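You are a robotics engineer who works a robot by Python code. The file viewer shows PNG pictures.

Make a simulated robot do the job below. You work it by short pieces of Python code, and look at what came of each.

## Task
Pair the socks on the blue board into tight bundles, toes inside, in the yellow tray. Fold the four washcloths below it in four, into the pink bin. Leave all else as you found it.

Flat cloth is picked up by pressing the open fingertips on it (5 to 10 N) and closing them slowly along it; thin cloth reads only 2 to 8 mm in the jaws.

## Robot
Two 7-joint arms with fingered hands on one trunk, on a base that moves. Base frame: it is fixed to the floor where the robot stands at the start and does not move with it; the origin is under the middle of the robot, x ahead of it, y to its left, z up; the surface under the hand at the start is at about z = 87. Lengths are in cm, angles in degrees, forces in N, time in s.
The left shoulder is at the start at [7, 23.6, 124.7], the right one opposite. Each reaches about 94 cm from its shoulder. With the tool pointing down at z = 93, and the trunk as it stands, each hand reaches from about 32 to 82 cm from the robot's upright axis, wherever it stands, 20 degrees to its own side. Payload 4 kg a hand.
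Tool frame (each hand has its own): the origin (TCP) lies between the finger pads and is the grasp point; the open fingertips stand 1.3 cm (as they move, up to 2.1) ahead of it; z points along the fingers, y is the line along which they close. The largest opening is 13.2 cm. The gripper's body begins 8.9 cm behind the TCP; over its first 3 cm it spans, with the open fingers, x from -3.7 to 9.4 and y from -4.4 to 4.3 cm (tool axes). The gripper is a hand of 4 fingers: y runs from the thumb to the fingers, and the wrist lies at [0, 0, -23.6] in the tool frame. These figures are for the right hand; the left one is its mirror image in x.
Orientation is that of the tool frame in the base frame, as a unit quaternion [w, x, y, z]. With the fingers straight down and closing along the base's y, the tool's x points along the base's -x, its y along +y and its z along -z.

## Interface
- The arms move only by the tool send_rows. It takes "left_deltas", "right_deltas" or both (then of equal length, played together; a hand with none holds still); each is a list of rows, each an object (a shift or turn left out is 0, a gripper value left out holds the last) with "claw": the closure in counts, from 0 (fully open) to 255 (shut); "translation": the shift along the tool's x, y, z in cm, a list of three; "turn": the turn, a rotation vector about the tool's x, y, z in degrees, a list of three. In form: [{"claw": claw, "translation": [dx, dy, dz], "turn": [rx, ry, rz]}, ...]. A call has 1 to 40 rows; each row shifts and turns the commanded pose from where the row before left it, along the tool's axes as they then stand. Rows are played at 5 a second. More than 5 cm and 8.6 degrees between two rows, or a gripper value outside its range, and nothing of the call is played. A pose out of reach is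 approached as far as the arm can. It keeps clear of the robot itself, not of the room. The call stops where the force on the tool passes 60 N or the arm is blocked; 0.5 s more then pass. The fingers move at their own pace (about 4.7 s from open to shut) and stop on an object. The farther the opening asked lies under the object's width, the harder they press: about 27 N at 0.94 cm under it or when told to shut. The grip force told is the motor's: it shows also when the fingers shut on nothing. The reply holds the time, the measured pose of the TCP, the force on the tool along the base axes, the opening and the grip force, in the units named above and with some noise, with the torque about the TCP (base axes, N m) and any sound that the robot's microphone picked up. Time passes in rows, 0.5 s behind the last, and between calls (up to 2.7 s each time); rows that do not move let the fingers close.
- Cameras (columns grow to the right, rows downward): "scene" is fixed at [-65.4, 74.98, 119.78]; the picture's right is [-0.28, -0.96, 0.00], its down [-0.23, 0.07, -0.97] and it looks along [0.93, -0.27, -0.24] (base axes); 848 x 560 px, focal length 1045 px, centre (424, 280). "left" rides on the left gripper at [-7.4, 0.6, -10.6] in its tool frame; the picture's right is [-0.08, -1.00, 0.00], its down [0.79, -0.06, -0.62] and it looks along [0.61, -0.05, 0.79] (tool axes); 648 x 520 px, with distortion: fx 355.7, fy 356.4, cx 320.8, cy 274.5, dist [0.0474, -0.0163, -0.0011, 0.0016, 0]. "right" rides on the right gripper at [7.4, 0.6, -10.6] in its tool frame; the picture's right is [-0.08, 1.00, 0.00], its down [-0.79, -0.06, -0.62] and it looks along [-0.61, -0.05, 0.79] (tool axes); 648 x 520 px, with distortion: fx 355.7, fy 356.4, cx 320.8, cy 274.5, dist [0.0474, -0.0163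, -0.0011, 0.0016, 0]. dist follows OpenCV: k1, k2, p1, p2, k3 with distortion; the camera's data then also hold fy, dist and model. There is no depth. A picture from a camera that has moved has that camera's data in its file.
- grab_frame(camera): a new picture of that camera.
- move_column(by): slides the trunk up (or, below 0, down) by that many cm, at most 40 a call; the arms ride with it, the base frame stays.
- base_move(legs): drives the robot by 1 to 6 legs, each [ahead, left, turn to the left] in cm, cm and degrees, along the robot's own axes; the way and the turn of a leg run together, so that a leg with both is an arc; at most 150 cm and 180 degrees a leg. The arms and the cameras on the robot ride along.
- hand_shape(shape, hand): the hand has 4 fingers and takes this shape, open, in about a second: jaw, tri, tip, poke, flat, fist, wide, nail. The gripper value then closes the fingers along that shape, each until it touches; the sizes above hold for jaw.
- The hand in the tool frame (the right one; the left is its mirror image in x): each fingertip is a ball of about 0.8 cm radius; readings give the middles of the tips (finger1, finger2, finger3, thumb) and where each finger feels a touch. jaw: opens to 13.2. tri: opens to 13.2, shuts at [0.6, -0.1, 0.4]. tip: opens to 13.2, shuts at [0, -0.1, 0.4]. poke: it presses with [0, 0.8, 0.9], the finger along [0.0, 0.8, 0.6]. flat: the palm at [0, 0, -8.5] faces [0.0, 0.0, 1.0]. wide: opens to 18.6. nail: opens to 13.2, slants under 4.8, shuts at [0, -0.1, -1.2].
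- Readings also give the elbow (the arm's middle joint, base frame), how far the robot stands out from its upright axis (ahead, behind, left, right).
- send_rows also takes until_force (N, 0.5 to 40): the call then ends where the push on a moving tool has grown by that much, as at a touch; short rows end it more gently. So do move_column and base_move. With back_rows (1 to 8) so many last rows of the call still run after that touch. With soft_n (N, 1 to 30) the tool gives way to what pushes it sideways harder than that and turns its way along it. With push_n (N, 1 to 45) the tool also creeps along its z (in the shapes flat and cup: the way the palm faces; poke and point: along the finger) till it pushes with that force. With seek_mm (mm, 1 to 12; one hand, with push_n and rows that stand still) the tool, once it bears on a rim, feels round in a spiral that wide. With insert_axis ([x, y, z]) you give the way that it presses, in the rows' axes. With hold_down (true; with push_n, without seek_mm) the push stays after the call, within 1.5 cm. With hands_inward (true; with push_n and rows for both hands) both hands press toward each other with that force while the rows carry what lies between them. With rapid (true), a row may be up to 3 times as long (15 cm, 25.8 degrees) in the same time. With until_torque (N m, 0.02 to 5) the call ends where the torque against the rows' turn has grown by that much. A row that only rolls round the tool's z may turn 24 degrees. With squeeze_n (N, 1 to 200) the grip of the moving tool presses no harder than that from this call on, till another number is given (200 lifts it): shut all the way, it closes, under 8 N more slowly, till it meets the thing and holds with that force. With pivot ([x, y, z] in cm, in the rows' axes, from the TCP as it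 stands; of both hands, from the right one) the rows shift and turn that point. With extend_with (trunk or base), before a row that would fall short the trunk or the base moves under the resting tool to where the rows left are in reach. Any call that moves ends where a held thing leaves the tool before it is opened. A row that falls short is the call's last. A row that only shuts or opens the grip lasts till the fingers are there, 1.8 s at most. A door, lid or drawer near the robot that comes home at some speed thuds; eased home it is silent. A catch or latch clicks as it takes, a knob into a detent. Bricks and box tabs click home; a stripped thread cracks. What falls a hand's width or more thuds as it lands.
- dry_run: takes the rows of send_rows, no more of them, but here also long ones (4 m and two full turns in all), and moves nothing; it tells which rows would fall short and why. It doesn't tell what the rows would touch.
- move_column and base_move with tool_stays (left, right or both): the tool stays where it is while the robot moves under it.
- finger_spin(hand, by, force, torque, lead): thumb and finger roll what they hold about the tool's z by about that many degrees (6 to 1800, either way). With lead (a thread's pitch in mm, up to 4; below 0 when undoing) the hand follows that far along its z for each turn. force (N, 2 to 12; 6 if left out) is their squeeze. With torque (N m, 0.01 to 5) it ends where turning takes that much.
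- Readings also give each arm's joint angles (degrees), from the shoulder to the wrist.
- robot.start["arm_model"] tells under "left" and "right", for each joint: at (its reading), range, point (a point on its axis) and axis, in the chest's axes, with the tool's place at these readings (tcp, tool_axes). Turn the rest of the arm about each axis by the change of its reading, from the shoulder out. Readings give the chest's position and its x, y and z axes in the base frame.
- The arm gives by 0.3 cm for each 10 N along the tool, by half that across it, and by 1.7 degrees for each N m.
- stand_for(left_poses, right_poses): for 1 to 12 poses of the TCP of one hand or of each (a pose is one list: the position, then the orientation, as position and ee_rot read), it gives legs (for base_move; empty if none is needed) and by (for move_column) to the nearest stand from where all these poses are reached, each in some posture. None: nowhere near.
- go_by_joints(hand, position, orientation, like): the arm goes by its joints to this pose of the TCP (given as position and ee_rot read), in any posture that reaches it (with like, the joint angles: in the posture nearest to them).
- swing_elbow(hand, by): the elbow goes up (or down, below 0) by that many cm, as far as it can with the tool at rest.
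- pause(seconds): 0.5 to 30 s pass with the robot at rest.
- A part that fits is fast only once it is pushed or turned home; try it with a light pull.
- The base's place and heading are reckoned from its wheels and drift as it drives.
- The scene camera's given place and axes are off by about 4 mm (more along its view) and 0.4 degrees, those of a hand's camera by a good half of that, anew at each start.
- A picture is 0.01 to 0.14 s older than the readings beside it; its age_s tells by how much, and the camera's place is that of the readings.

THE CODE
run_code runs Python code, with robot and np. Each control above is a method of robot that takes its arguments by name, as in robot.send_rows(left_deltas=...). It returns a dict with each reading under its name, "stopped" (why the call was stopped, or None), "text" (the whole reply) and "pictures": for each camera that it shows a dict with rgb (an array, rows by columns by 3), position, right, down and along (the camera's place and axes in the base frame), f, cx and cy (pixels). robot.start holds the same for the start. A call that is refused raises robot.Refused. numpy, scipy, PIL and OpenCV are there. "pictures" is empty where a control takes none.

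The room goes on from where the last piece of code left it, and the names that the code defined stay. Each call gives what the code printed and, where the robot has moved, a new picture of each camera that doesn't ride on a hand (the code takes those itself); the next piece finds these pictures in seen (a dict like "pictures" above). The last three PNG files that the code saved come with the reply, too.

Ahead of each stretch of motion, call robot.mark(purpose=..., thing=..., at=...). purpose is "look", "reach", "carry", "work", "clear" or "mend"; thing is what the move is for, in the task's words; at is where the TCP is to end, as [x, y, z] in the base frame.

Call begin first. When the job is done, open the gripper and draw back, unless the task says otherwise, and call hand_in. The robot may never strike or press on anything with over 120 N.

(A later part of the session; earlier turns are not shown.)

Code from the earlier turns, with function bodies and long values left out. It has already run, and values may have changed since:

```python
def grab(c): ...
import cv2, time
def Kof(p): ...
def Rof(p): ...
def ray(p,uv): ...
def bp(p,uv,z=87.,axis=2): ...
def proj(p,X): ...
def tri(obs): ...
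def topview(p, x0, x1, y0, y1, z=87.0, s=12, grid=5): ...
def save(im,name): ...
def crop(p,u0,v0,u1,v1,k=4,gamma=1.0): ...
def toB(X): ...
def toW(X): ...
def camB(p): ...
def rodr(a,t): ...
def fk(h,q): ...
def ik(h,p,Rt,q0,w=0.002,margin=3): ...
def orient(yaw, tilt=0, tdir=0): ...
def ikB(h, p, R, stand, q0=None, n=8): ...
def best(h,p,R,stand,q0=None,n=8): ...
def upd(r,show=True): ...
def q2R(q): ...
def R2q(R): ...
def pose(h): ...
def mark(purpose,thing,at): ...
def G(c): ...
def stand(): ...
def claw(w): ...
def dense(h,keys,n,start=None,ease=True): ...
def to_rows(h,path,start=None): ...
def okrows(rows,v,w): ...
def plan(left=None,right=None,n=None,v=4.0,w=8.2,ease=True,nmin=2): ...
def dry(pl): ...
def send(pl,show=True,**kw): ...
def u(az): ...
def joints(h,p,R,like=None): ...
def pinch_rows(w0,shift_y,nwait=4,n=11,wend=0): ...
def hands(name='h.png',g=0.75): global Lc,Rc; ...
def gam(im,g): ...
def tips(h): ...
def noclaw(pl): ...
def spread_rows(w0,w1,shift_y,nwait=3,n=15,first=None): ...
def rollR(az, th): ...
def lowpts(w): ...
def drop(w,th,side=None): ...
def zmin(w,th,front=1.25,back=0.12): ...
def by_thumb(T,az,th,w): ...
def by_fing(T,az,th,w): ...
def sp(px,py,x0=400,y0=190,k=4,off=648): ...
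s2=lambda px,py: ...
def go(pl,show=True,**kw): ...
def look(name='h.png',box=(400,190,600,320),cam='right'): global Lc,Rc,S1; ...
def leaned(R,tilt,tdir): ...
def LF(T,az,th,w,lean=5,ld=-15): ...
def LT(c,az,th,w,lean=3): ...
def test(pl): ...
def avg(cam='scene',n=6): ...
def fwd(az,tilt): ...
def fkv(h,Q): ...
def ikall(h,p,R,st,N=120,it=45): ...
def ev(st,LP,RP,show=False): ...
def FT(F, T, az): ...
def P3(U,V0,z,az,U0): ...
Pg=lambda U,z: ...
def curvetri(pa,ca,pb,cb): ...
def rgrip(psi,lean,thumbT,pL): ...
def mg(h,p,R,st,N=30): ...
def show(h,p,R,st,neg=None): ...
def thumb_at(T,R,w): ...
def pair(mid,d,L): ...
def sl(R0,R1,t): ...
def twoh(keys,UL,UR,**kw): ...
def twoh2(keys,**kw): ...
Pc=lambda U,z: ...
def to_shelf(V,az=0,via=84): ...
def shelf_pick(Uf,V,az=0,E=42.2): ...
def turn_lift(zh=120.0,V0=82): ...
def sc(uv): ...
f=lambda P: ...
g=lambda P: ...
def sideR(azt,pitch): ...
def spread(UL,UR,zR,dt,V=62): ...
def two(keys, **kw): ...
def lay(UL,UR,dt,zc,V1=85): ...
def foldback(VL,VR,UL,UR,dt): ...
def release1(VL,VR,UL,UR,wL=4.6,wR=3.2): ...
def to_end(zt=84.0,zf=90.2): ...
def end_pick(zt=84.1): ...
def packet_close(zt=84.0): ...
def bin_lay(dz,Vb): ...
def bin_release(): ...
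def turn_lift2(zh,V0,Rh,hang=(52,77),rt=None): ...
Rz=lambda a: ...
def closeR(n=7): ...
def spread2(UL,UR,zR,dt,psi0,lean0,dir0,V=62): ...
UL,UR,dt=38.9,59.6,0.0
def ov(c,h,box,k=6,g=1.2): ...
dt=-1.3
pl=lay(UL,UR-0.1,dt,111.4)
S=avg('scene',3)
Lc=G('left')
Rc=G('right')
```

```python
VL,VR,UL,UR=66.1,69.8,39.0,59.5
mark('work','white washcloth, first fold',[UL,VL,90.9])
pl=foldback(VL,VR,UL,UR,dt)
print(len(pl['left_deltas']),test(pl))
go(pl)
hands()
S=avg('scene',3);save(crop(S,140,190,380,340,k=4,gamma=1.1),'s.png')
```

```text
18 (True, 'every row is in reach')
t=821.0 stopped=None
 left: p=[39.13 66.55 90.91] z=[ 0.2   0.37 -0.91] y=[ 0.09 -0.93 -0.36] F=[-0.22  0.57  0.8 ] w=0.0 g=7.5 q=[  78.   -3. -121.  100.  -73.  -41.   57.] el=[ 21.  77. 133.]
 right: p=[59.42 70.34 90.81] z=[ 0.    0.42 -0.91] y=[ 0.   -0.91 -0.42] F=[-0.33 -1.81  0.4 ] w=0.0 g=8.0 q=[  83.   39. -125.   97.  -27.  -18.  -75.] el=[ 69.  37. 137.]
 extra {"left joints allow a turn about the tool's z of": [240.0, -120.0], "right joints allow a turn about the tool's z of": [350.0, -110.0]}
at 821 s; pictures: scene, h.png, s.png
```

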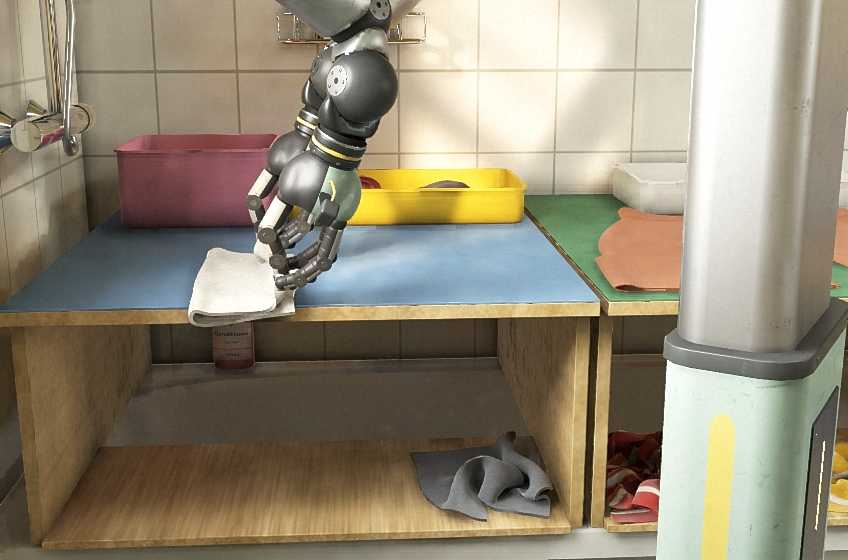

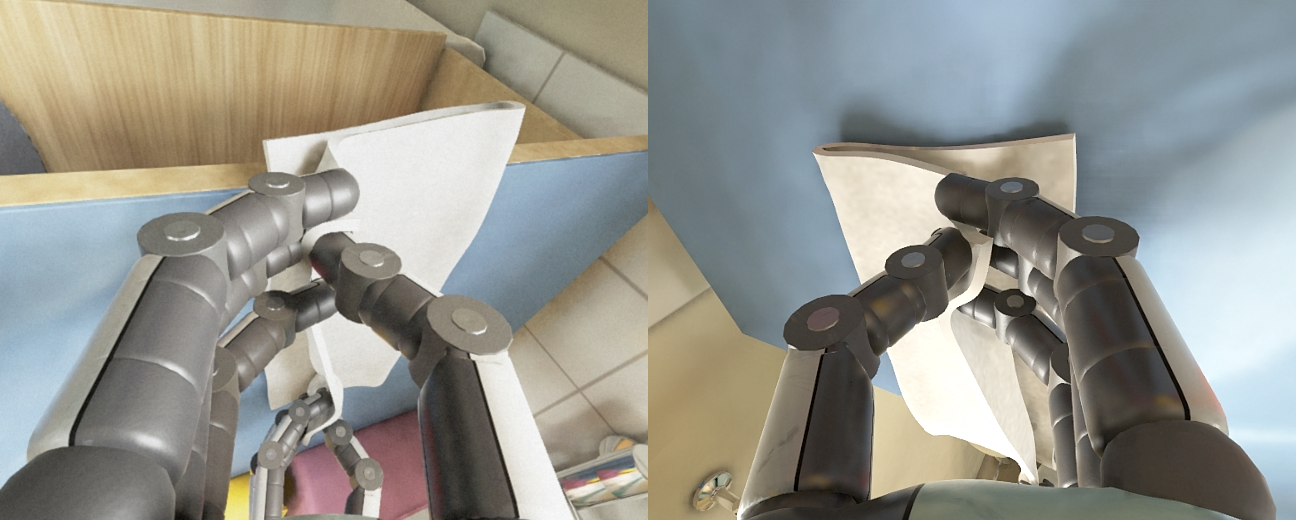

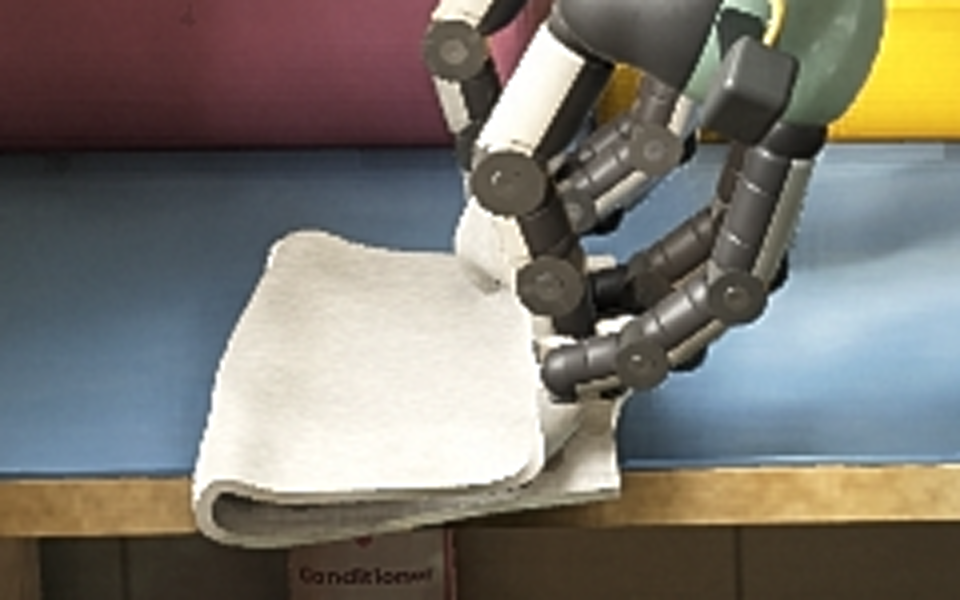

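```python
Lc=G('left');Rc=G('right')
print(bp(Rc,(167,152),88.8),bp(Rc,(426,136),87.8),bp(Lc,(263,140),87.5),bp(Lc,(524,105),87.3))
mark('clear','white washcloth, first fold',[34.5,VL-2.5,99])
pl=release1(VL+0.2,VR+0.2,UL,UR,wL=2.8,wR=3.2)
print(len(pl['left_deltas']),test(pl))
go(pl,squeeze_n=12)
hands()
S=avg('scene',3);save(crop(S,140,190,380,340,k=4,gamma=1.1),'s.png')
```

```text
[61.77 78.61 88.8 ] [62.83 67.57 87.8 ] [36.7  65.25 87.5 ] [35.74 76.93 87.3 ]
19 (True, 'every row is in reach')
t=825.3 stopped=None
 left: p=[34.48 63.87 99.  ] z=[ 0.37  0.09 -0.93] y=[ 0.03 -1.   -0.08] F=[-0.24  0.66  0.8 ] w=3.5 g=0.1 q=[  85.   20. -116.  127.  -57.  -40.   45.] el=[ 10.  85. 138.]
 right: p=[61.58 67.   98.99] z=[ 0.    0.21 -0.98] y=[-0.01 -0.98 -0.21] F=[ 0.36 -1.66 -0.6 ] w=4.87 g=0.0 q=[  95.   40. -121.  101.  -50.   -7.  -66.] el=[ 69.  37. 143.]
 extra {"left joints allow a turn about the tool's z of": [230.0, -130.0], "right joints allow a turn about the tool's z of": [250.0, -110.0]}
at 825 s; pictures: scene, h.png, s.png
```

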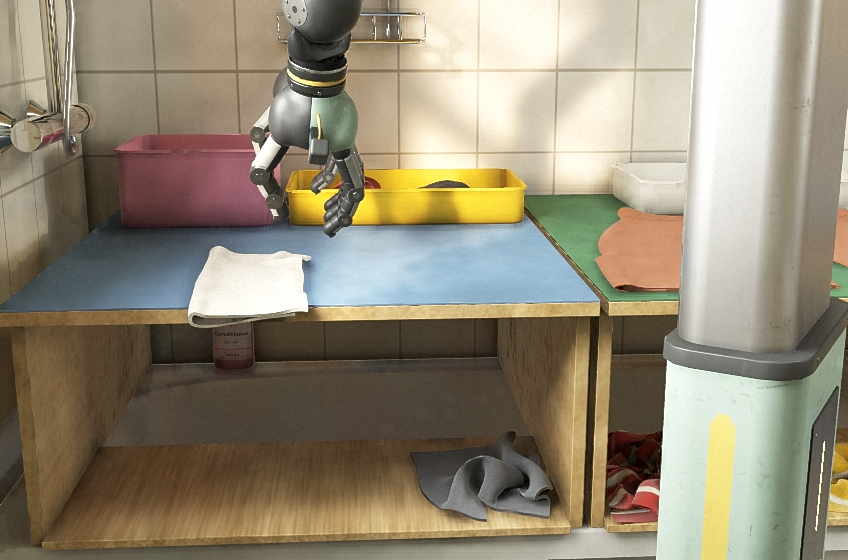

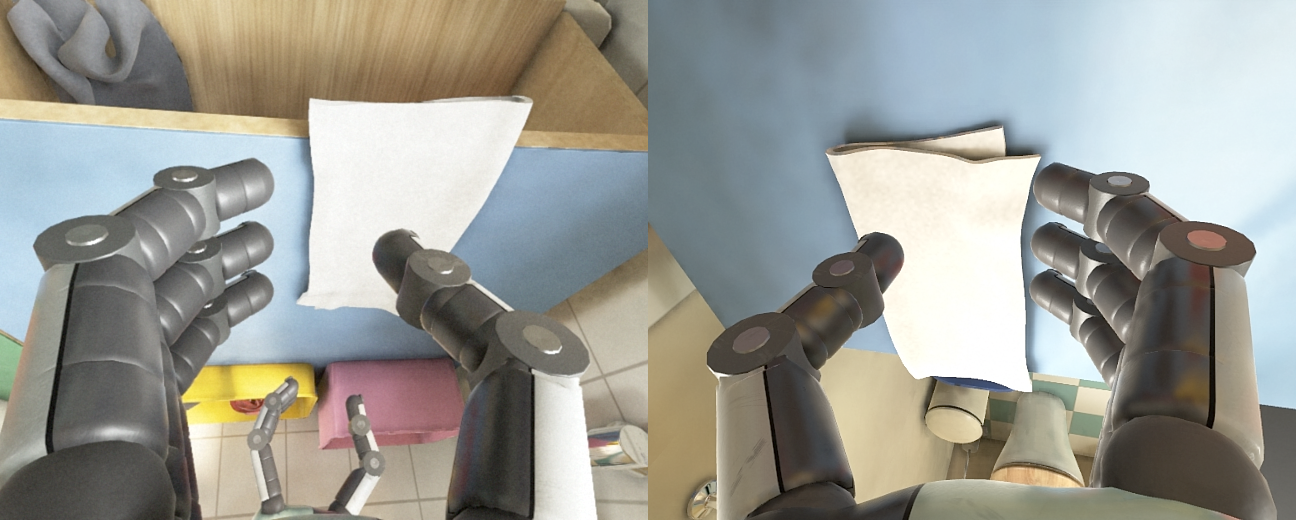

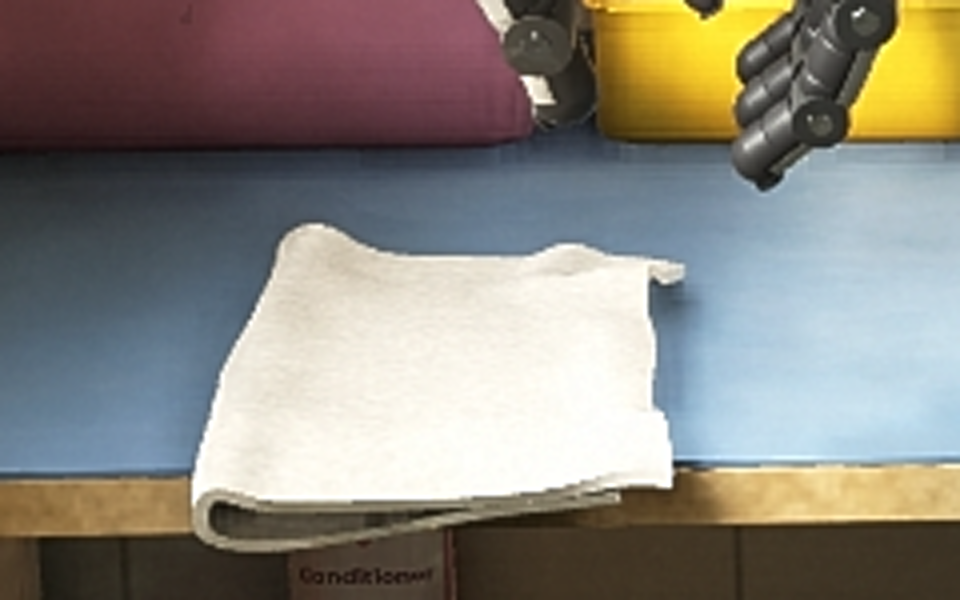

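```python
Lc=G('left');Rc=G('right')
print(bp(Lc,(310,99),88.0),bp(Lc,(531,99),87.3),bp(Rc,(180,153),89.5),bp(Rc,(355,127),87.8),bp(Rc,(392,156),88.2))
Vc=70.7
mark('reach','end of the folded white washcloth',Pc(38.3,87.6))
pl=to_end(84.1,90.2)
print(len(pl['left_deltas']),test(pl))
go(pl)
hands()
```

```text
[35.98 64.03 88.  ] [35.73 76.97 87.3 ] [61.92 78.01 89.5 ] [62.75 67.29 87.8 ] [61.2 65.1 88.2]
19 (True, 'every row is in reach')
t=829.6 stopped=None
 left: p=[33.88 70.63 87.39] z=[ 0.95  0.   -0.3 ] y=[ 0.3  -0.    0.95] F=[-0.31  0.03  1.6 ] w=4.4 g=0.1 q=[  35.   44. -111.   92.   38.    7.   47.] el=[-12.  77. 120.]
 right: p=[ 61.99  57.96 119.04] z=[ 0.05  0.57 -0.82] y=[-0.93 -0.27 -0.24] F=[-1.11 -1.98  0.5 ] w=3.94 g=0.0 q=[ 109.   80. -105.  137.  -59.  -10.   -0.] el=[ 69.  13. 145.]
 extra {"left joints allow a turn about the tool's z of": [230.0, -190.0], "right joints allow a turn about the tool's z of": [170.0, -170.0]}
at 830 s; pictures: scene, h.png
```

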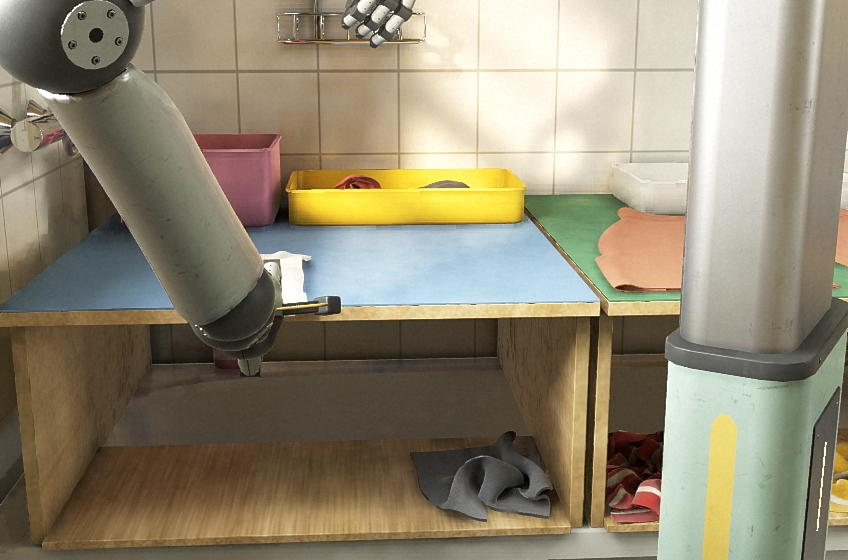

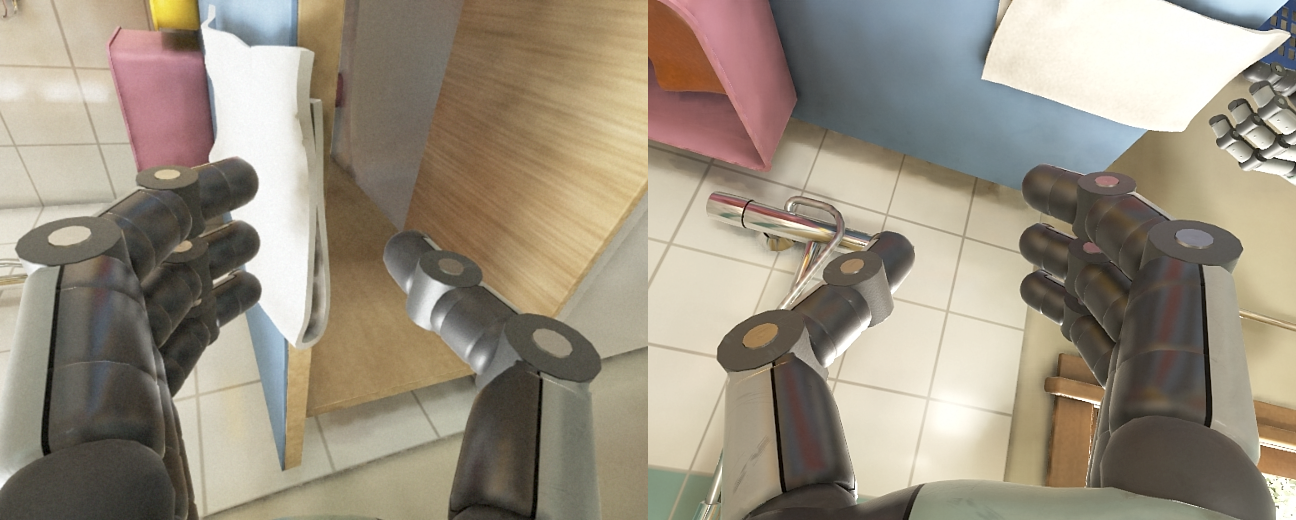

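```python
end_pick(84.4)
print(tips('left'))
hands()
```

```text
t=833.6 stopped=None
 left: p=[37.89 70.73 87.9 ] z=[ 0.96 -0.01 -0.29] y=[0.29 0.   0.96] F=[-0.47 -0.2   4.3 ] w=0.71 g=7.9 q=[  36.   40. -110.   89.   36.    6.   49.] el=[ -9.  77. 119.]
 right: p=[ 61.96  57.93 119.04] z=[ 0.05  0.57 -0.82] y=[-0.93 -0.27 -0.24] F=[-1.03 -1.86  0.2 ] w=3.94 g=0.2 q=[ 109.   80. -105.  137.  -59.  -10.   -0.] el=[ 69.  13. 145.]
 extra {'left_mean force': [-0.43, 0.1, 3.45], 'right_mean force': [-1.4, -1.7, 0.18], "left joints allow a turn about the tool's z of": [230.0, -190.0]}
[[38.55 68.44 88.74]
 [38.74 70.76 88.75]
 [38.71 73.02 88.64]
 [37.84 70.77 86.92]]
at 834 s; pictures: scene, h.png
```

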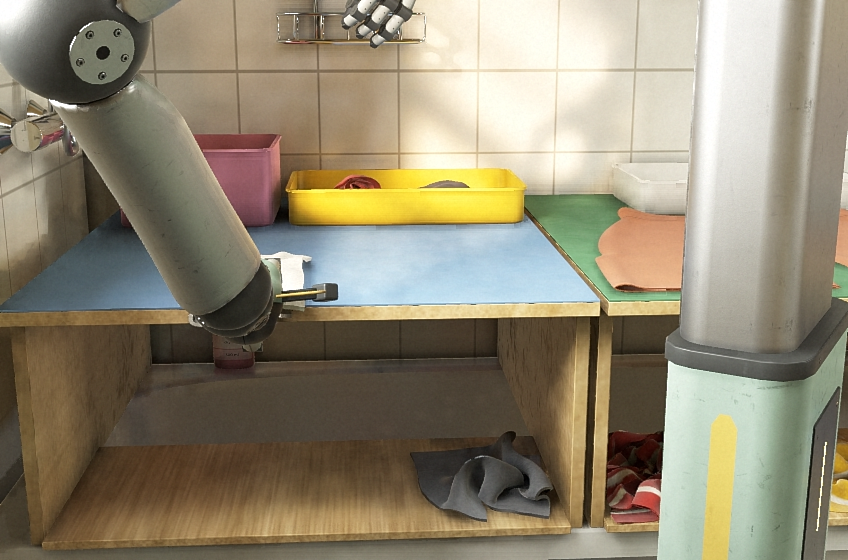

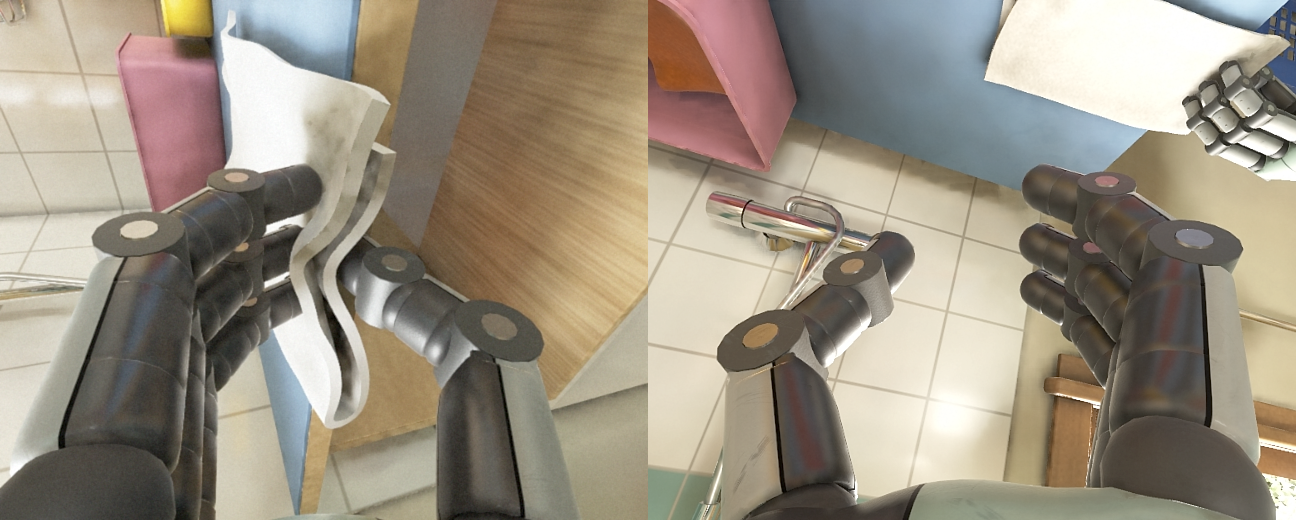

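```python
mark('work','white washcloth, second fold',Pc(45.5,91))
pl=plan(left=[(0.3,Pc(35.5,90),fwd(0,66),None),(0.7,Pc(31.7,95),fwd(0,52),None),(1,Pc(31.3,99.2),fwd(0,39),None)],v=1.8,w=5)
print(len(pl['left_deltas']),test(pl))
go(pl)
hands()
S=avg('scene',3);save(crop(S,140,160,380,340,k=4,gamma=1.1),'s.png')
```

```text
13 (True, 'every row is in reach')
t=836.7 stopped=None
 left: p=[31.35 70.74 99.13] z=[ 0.63  0.01 -0.78] y=[0.78 0.   0.63] F=[-0.04  0.2   1.2 ] w=0.71 g=7.9 q=[  67.   56. -109.  130.  -19.  -35.   76.] el=[-13.  84. 133.]
 right: p=[ 62.    57.97 119.01] z=[ 0.05  0.57 -0.82] y=[-0.93 -0.27 -0.24] F=[-0.87 -2.13  0.3 ] w=3.94 g=0.0 q=[ 109.   80. -105.  137.  -59.  -10.   -0.] el=[ 69.  13. 145.]
 extra {"left joints allow a turn about the tool's z of": [260.0, -100.0]}
at 837 s; pictures: scene, h.png, s.png
```

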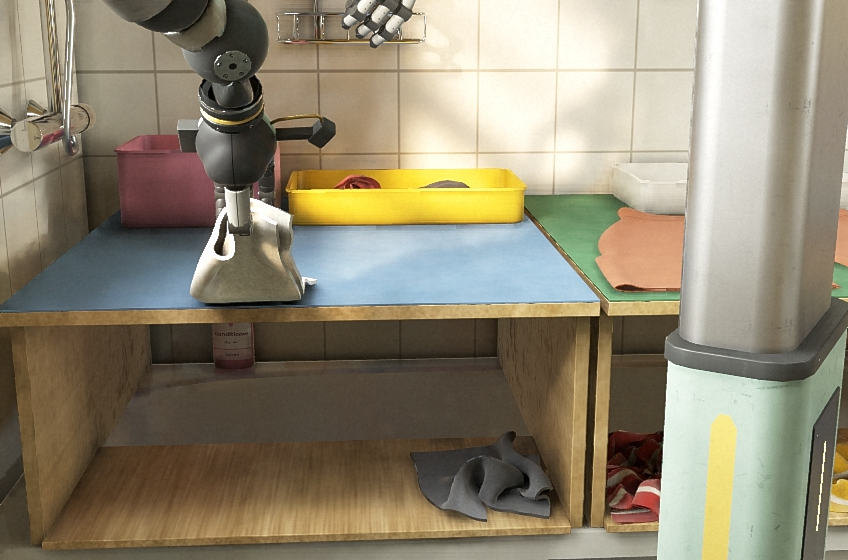

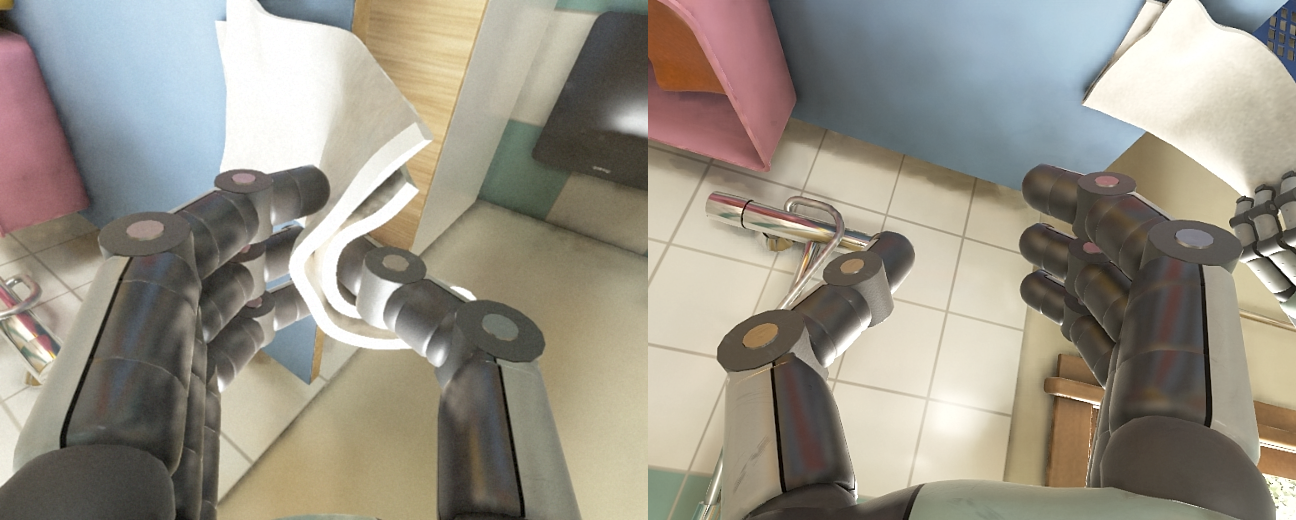

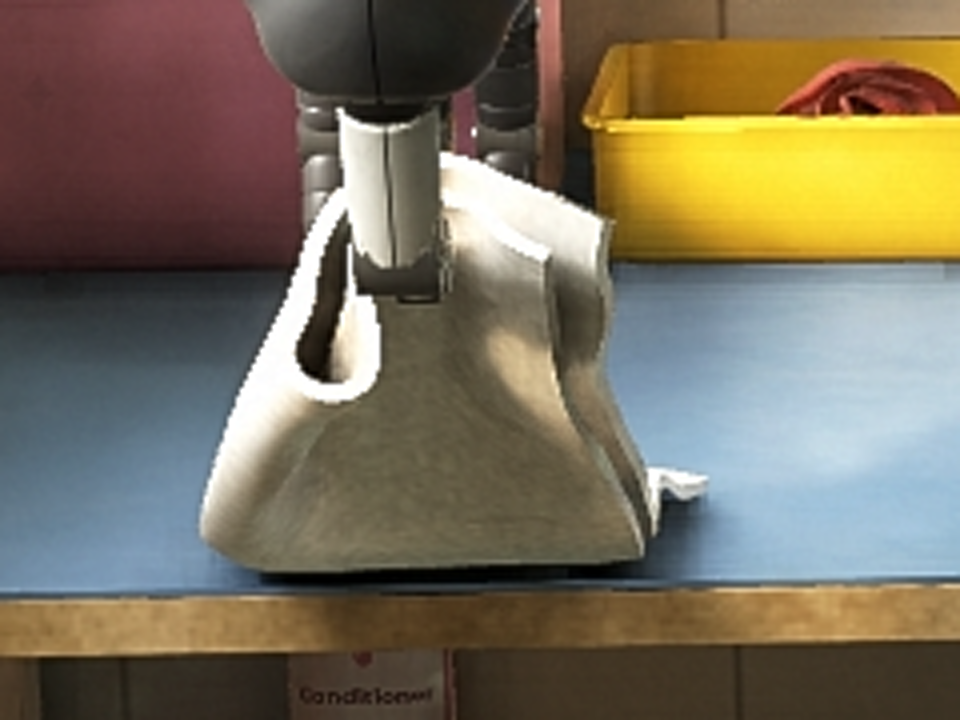

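```python
Lc=G('left');Rc=G('right')
print(bp(Lc,(217,21),87.8),bp(Lc,(227,25),88.4),bp(Lc,(221,168),88.3),bp(Rc,(437,105),89.3),bp(Rc,(497,2),87.8),bp(Rc,(517,3),88.3))
```

```text
[50.65 65.98 87.8 ] [48.85 66.   88.4 ] [51.31 76.78 88.3 ] [49.64 77.59 89.3 ] [50.13 66.87 87.8 ] [48.72 66.11 88.3 ]
at 837 s; pictures: none, as the robot has not moved
```

```python
pl=plan(left=[(0.14,Pc(31.4,99.8),fwd(0,33),None),(0.4,Pc(35.4,99.3),fwd(0,18),None),(0.6,Pc(38.1,97.4),fwd(0,5),None),(0.8,Pc(41.1,95.1),fwd(0,-6),None),(1,Pc(43.9,92.7),fwd(0,-12),None)],v=1.6,w=5)
print(len(pl['left_deltas']),test(pl))
go(pl)
hands()
S=avg('scene',3);save(crop(S,140,160,380,340,k=4,gamma=1.1),'s.png')
```

```text
18 (True, 'every row is in reach')
t=841.2 stopped=None
 left: p=[44.01 70.55 92.77] z=[-0.21 -0.   -0.98] y=[ 0.98 -0.   -0.21] F=[-0.68  0.78  0.7 ] w=0.68 g=8.1 q=[  82.  -11. -118.   61.  -74.   10.  109.] el=[ 25.  74. 136.]
 right: p=[ 62.03  57.9  118.96] z=[ 0.05  0.57 -0.82] y=[-0.93 -0.27 -0.24] F=[-0.95 -2.25  0.6 ] w=3.94 g=0.1 q=[ 109.   80. -105.  138.  -59.  -10.    0.] el=[ 69.  13. 145.]
 extra {"left joints allow a turn about the tool's z of": [300.0, -70.0]}
at 842 s; pictures: scene, h.png, s.png
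```

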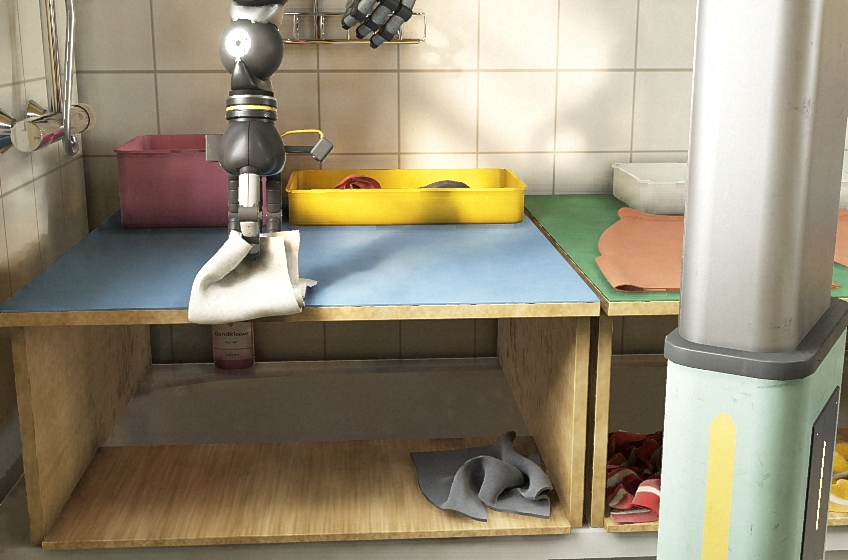

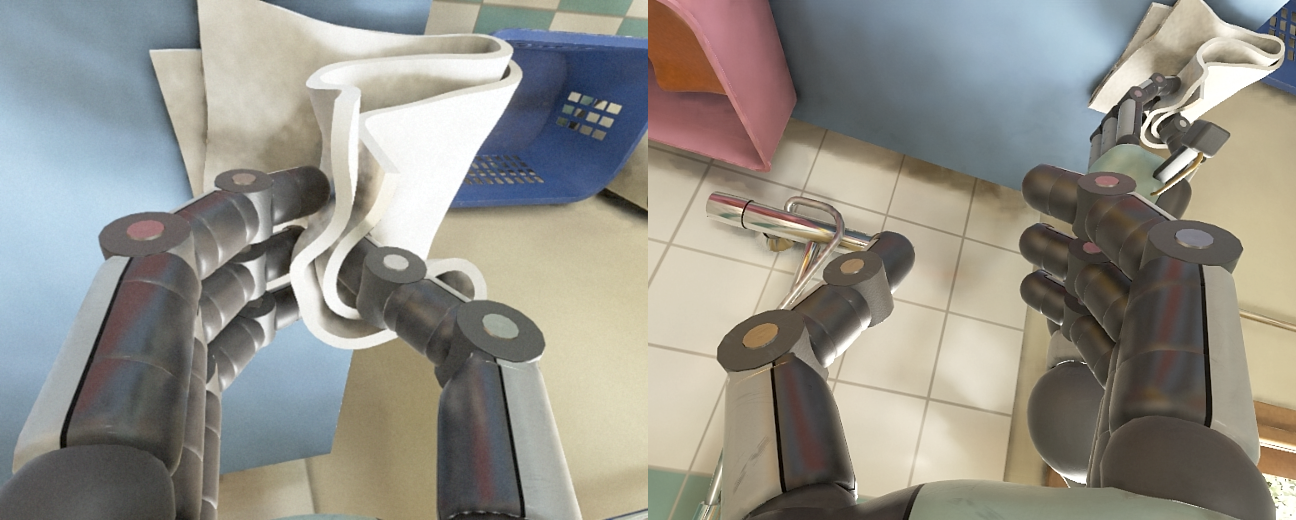

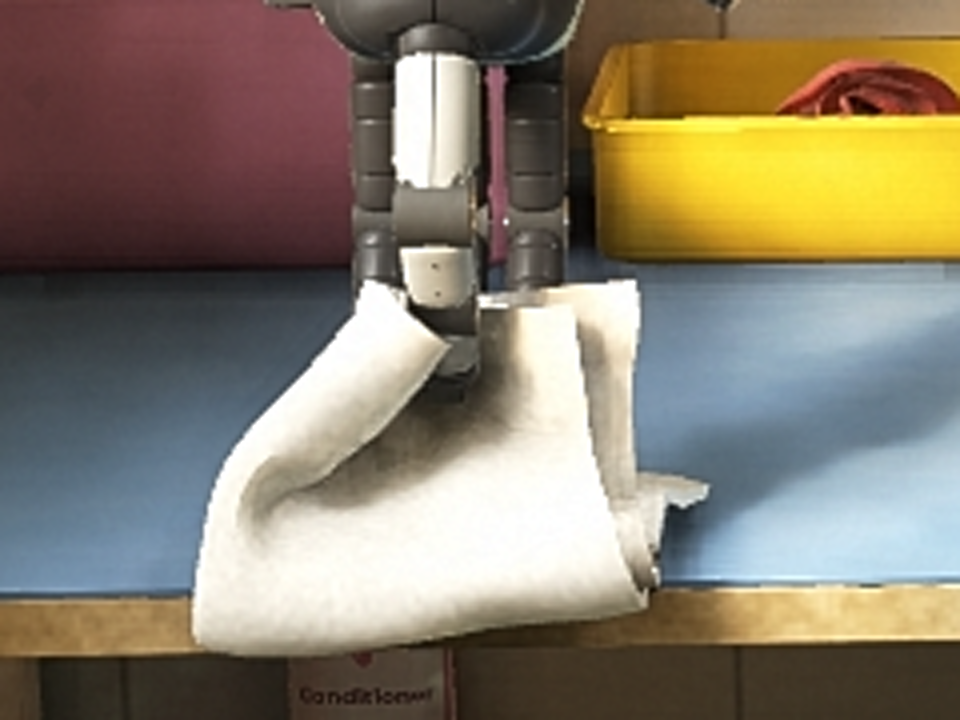

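```python
Lc=avg('left',3);Rc=avg('right',3)
print(bp(Lc,(150,50),87.8),bp(Lc,(200,5),88.4),bp(Rc,(441,108),89.3),bp(Rc,(505,3),87.8))
print('ear',tri([(Lc,(472,270)),(S,sc((251,247)))]),tips('left'))
print('fold',tri([(Lc,(520,72)),(Rc,(636,58))]))
save(np.hstack([crop(Lc,260,0,540,380,k=2.6,gamma=1.3),cv2.resize(crop(Rc,430,0,648,180,k=5,gamma=1.3),(1197,988))]),'h.png')
```

```text
[49.39 65.23 87.8 ] [47.57 63.86 88.4 ] [49.06 77.76 89.3 ] [49.51 66.68 87.8 ]
ear (array([38.66, 70.76, 94.06]), [0.03145082770436709, 0.03145082770435207]) [[44.61 68.29 92.21]
 [44.94 70.56 92.15]
 [44.52 72.83 92.26]
 [42.9  70.51 92.82]]
fold (array([38.24, 64.74, 91.78]), [0.20603428974424534, 0.2060342897442374])
at 842 s; pictures: h.png
```

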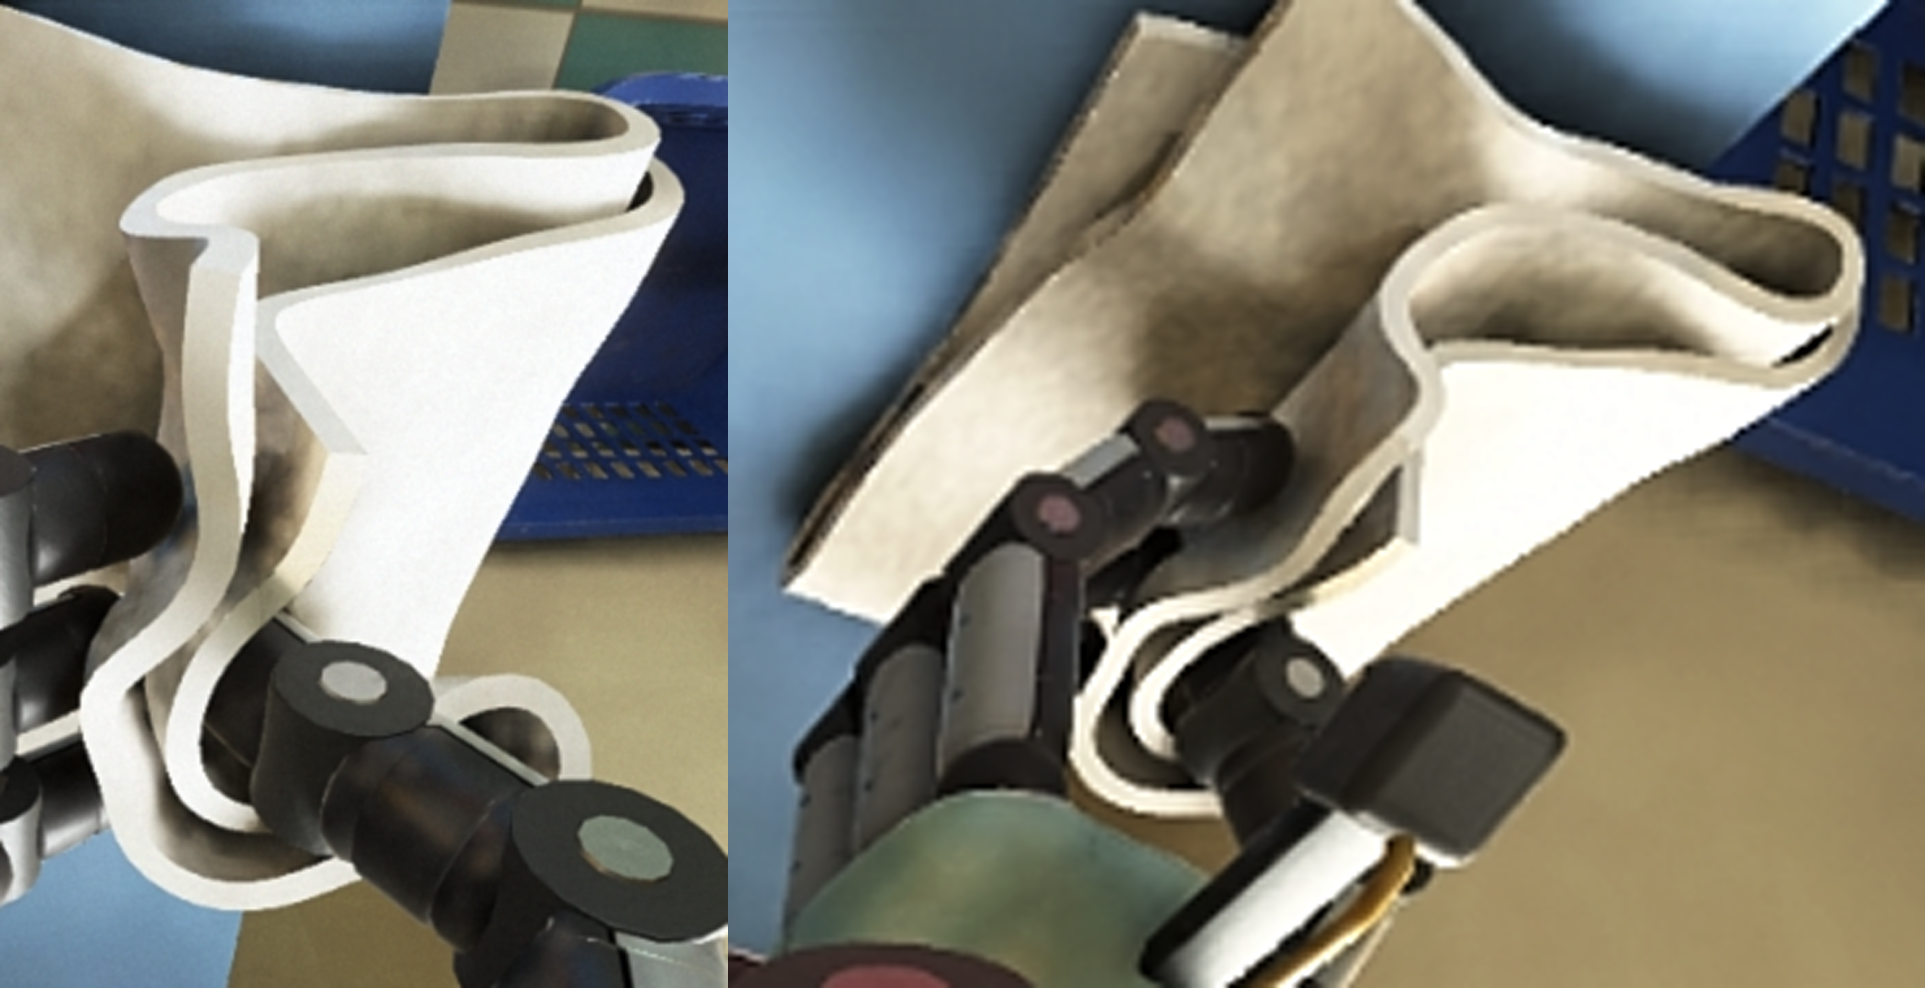

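```python
mark('work','white washcloth, second fold',[51,77,97])
k=[(0.17,Pc(44.9,91.1),fwd(0,-12),255)]
for s,T,tl,w in [(0.4,[44.3,70.9,90.6],-4,2.6),(0.58,[45.7,73.8,90.6],0,3.4),(0.78,[48.6,76.6,91.1],3,3.6)]:
    k.append((s,*thumb_at(T,fwd(0,tl),w)))
k.append((1,[51,77,97],fwd(0,12),claw(5)))
pl=plan(left=k,v=1.8,w=5,nmin=24,ease=False)
print(len(pl['left_deltas']),test(pl))
go(pl,squeeze_n=12)
S=avg('scene',4)
save(crop(S,140,190,380,340,k=4,gamma=1.1),'s.png')
hands(g=1.0)
```

```text
24 (True, 'every row is in reach')
t=846.9 stopped=None
 left: p=[50.94 77.05 96.96] z=[ 0.21 -0.   -0.98] y=[ 0.98 -0.    0.21] F=[-0.17  0.78  0.9 ] w=4.84 g=0.1 q=[  86.    4. -113.   74.  -55.   -1.  106.] el=[ 18.  81. 139.]
 right: p=[ 61.99  57.92 118.98] z=[ 0.04  0.57 -0.82] y=[-0.93 -0.27 -0.24] F=[-0.79 -2.52  0.6 ] w=3.94 g=0.0 q=[ 109.   80. -105.  138.  -59.  -10.    0.] el=[ 69.  13. 145.]
 extra {"left joints allow a turn about the tool's z of": [300.0, -90.0]}
at 847 s; pictures: scene, s.png, h.png
```

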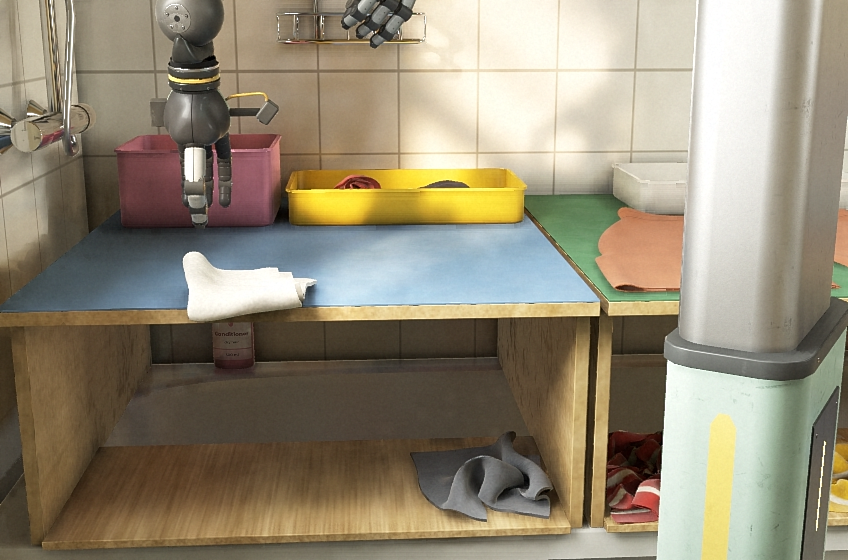

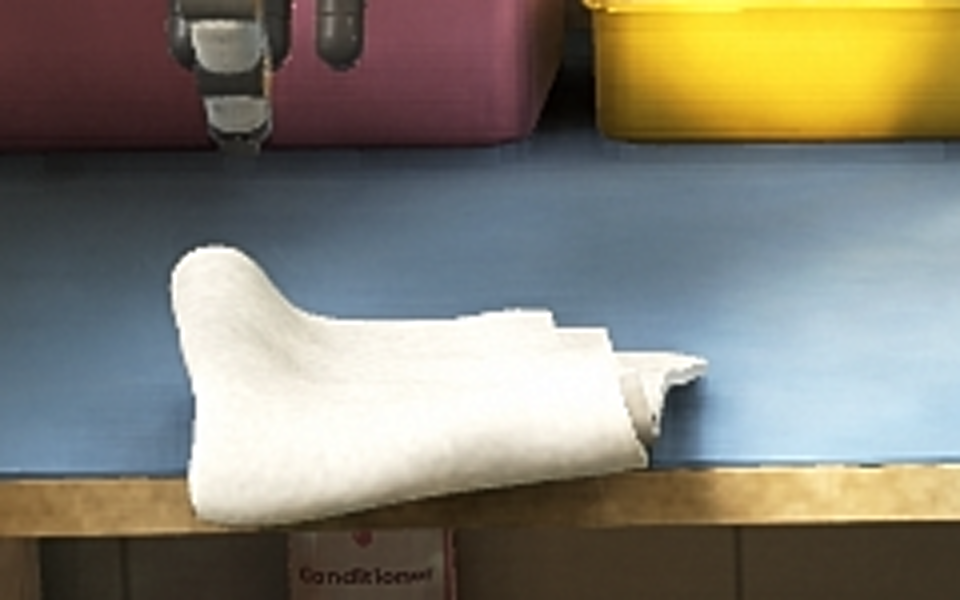

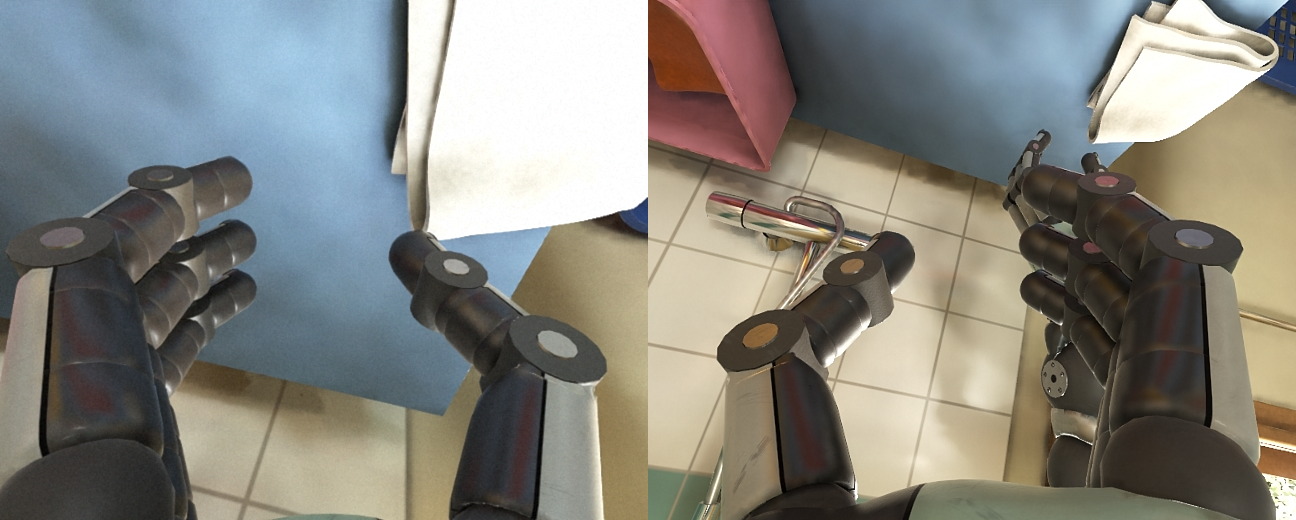

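```python
Lc=avg('left',3);Rc=avg('right',3);S=avg('scene',3)
save(np.hstack([crop(Rc,430,0,648,180,k=5,gamma=1.4),cv2.resize(crop(S,170,235,330,335,k=6,gamma=1.6),(1440,900))[:,:,:]]),'h.png')
for n,a,b_ in [('A top',(498,46),(278,267.5)),('B 2nd',(485,15),(292,272)),('D 3rd',(530,-5),(316,281))]:
    print(n,tri([(Rc,a),(S,sc(b_))]))
print('C',bp(Rc,(505,3),87.8))
print('loop',tri([(Rc,(443,141)),(Lc,(424,232))]))
print('fold R',tri([(Rc,(628,58)),(S,sc((301,305)))]))
for uv in [(192,320),(245,316),(301,306)]: print(bp(S,sc(uv),37,0))
```

```text
A top (array([48.26, 68.71, 89.5 ]), [0.31706087676591177, 0.3170608767659007])
B 2nd (array([50.67, 67.25, 88.36]), [0.45480857698510785, 0.45480857698511984])
D 3rd (array([48.14, 64.49, 87.91]), [0.8271717754998926, 0.8271717754998799])
C [49.47 66.7  87.8 ]
loop (array([47.57, 77.93, 93.19]), [0.5700111219972324, 0.5700111219972103])
fold R (array([36.43, 65.98, 88.12]), [0.9301493040058684, 0.9301493040058939])
[37.   77.66 85.98]
[37.   71.62 86.33]
[37.   65.19 87.4 ]
at 847 s; pictures: none, as the robot has not moved
```

```python
Vc=71.4
mark('reach','folded white washcloth',Pc(38.3,88.2))
p1,R1,c1=FT(Pc(35.5,91.8),Pc(33.0,84.5),0)
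pl=plan(left=[(0.45,[37.5,73,96.3],fwd(0,42),None),(0.8,Pc(32.8,90.6),fwd(0,62),c1),(1,p1,R1,c1)],v=2.6,w=7)
print(len(pl['left_deltas']),test(pl),p1,c1)
go(pl)
hands(g=1.0)
```

```text
14 (True, 'every row is in reach') [33.78 71.4  88.34] 140.70945031562403
t=850.1 stopped=None
 left: p=[33.79 71.33 88.27] z=[ 0.96  0.   -0.29] y=[ 0.29 -0.    0.96] F=[-0.39 -0.08  1.2 ] w=5.77 g=0.0 q=[  41.   44. -120.   92.   43.    5.   51.] el=[-10.  79. 121.]
 right: p=[ 61.96  57.95 119.01] z=[ 0.05  0.57 -0.82] y=[-0.93 -0.27 -0.24] F=[-0.89 -2.03  0.7 ] w=3.94 g=0.0 q=[ 109.   80. -105.  137.  -59.  -10.   -0.] el=[ 69.  13. 145.]
 extra {"left joints allow a turn about the tool's z of": [230.0, -130.0]}
at 850 s; pictures: scene, h.png
```

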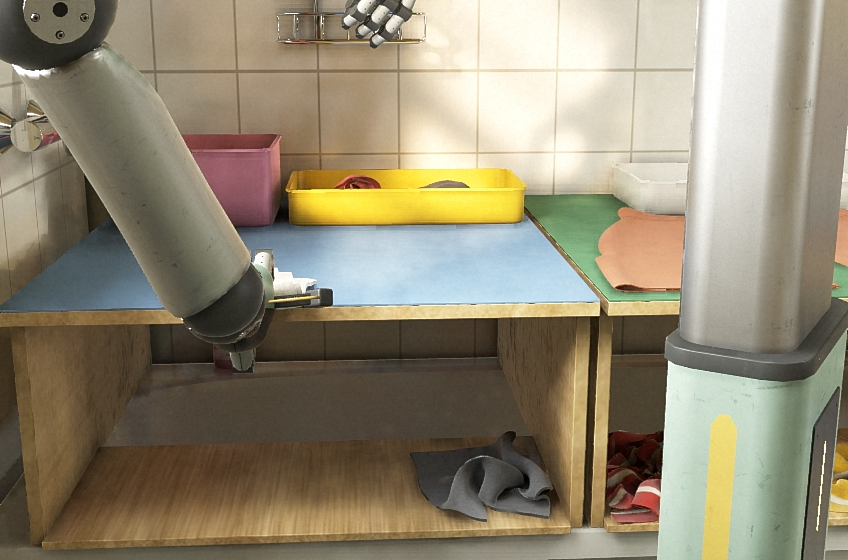

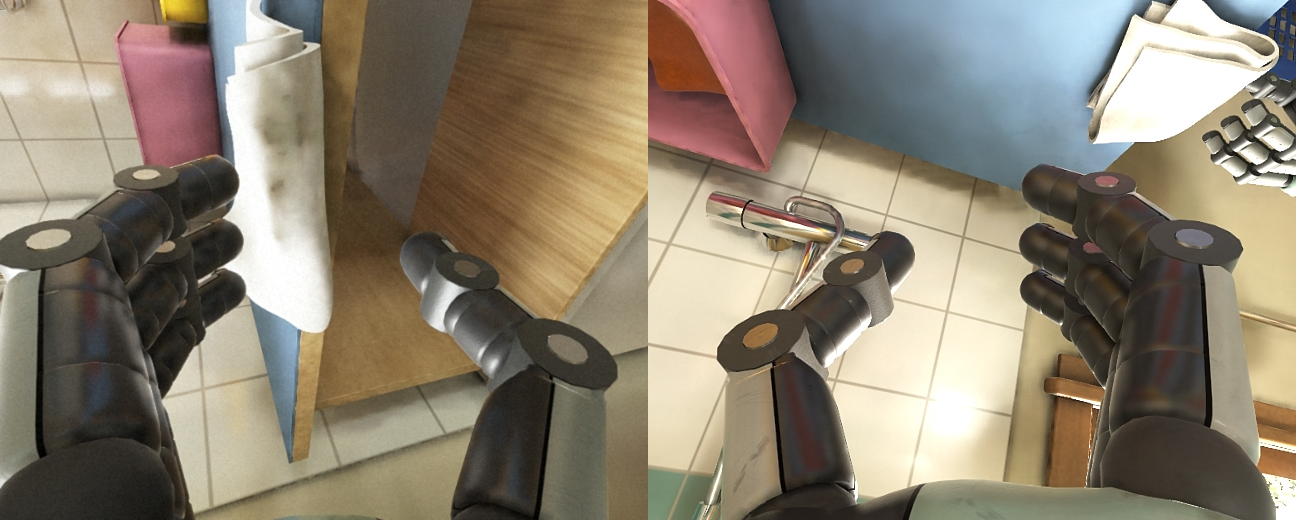

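```python
def packet_close(zt=84.0,zf=91):
    k=[(0.38,*FT(Pc(39.7,zf),Pc(37.8,zt),0)),(0.87,*FT(Pc(39.3,89.7),Pc(38.0,86.3),0))]
    k.append((1,k[-1][1],k[-1][2],255))
    pl=plan(left=k,n=16,ease=False); pl['left_deltas']+=[{}]*2
    go(pl,squeeze_n=9)
packet_close(84.6,91.8)
print(tips('left'))
hands(g=1.0)
```

```text
t=854.3 stopped=None
 left: p=[38.23 71.38 88.25] z=[ 0.95  0.   -0.31] y=[0.31 0.   0.95] F=[ 0.45 -0.21  3.7 ] w=1.55 g=9.2 q=[  43.   39. -119.   90.   40.    1.   53.] el=[ -7.  79. 120.]
 right: p=[ 61.98  57.92 119.01] z=[ 0.05  0.57 -0.82] y=[-0.93 -0.27 -0.24] F=[-0.91 -1.93  0.5 ] w=3.94 g=0.1 q=[ 109.   80. -105.  137.  -59.  -10.   -0.] el=[ 69.  13. 145.]
 extra {'left_mean force': [0.47, -0.17, 3.39], 'right_mean force': [-1.24, -1.86, 0.56], "left joints allow a turn about the tool's z of": [230.0, -190.0]}
[[39.09 69.11 89.57]
 [39.28 71.44 89.6 ]
 [39.15 73.63 89.54]
 [37.99 71.44 87.17]]
at 854 s; pictures: scene, h.png
```

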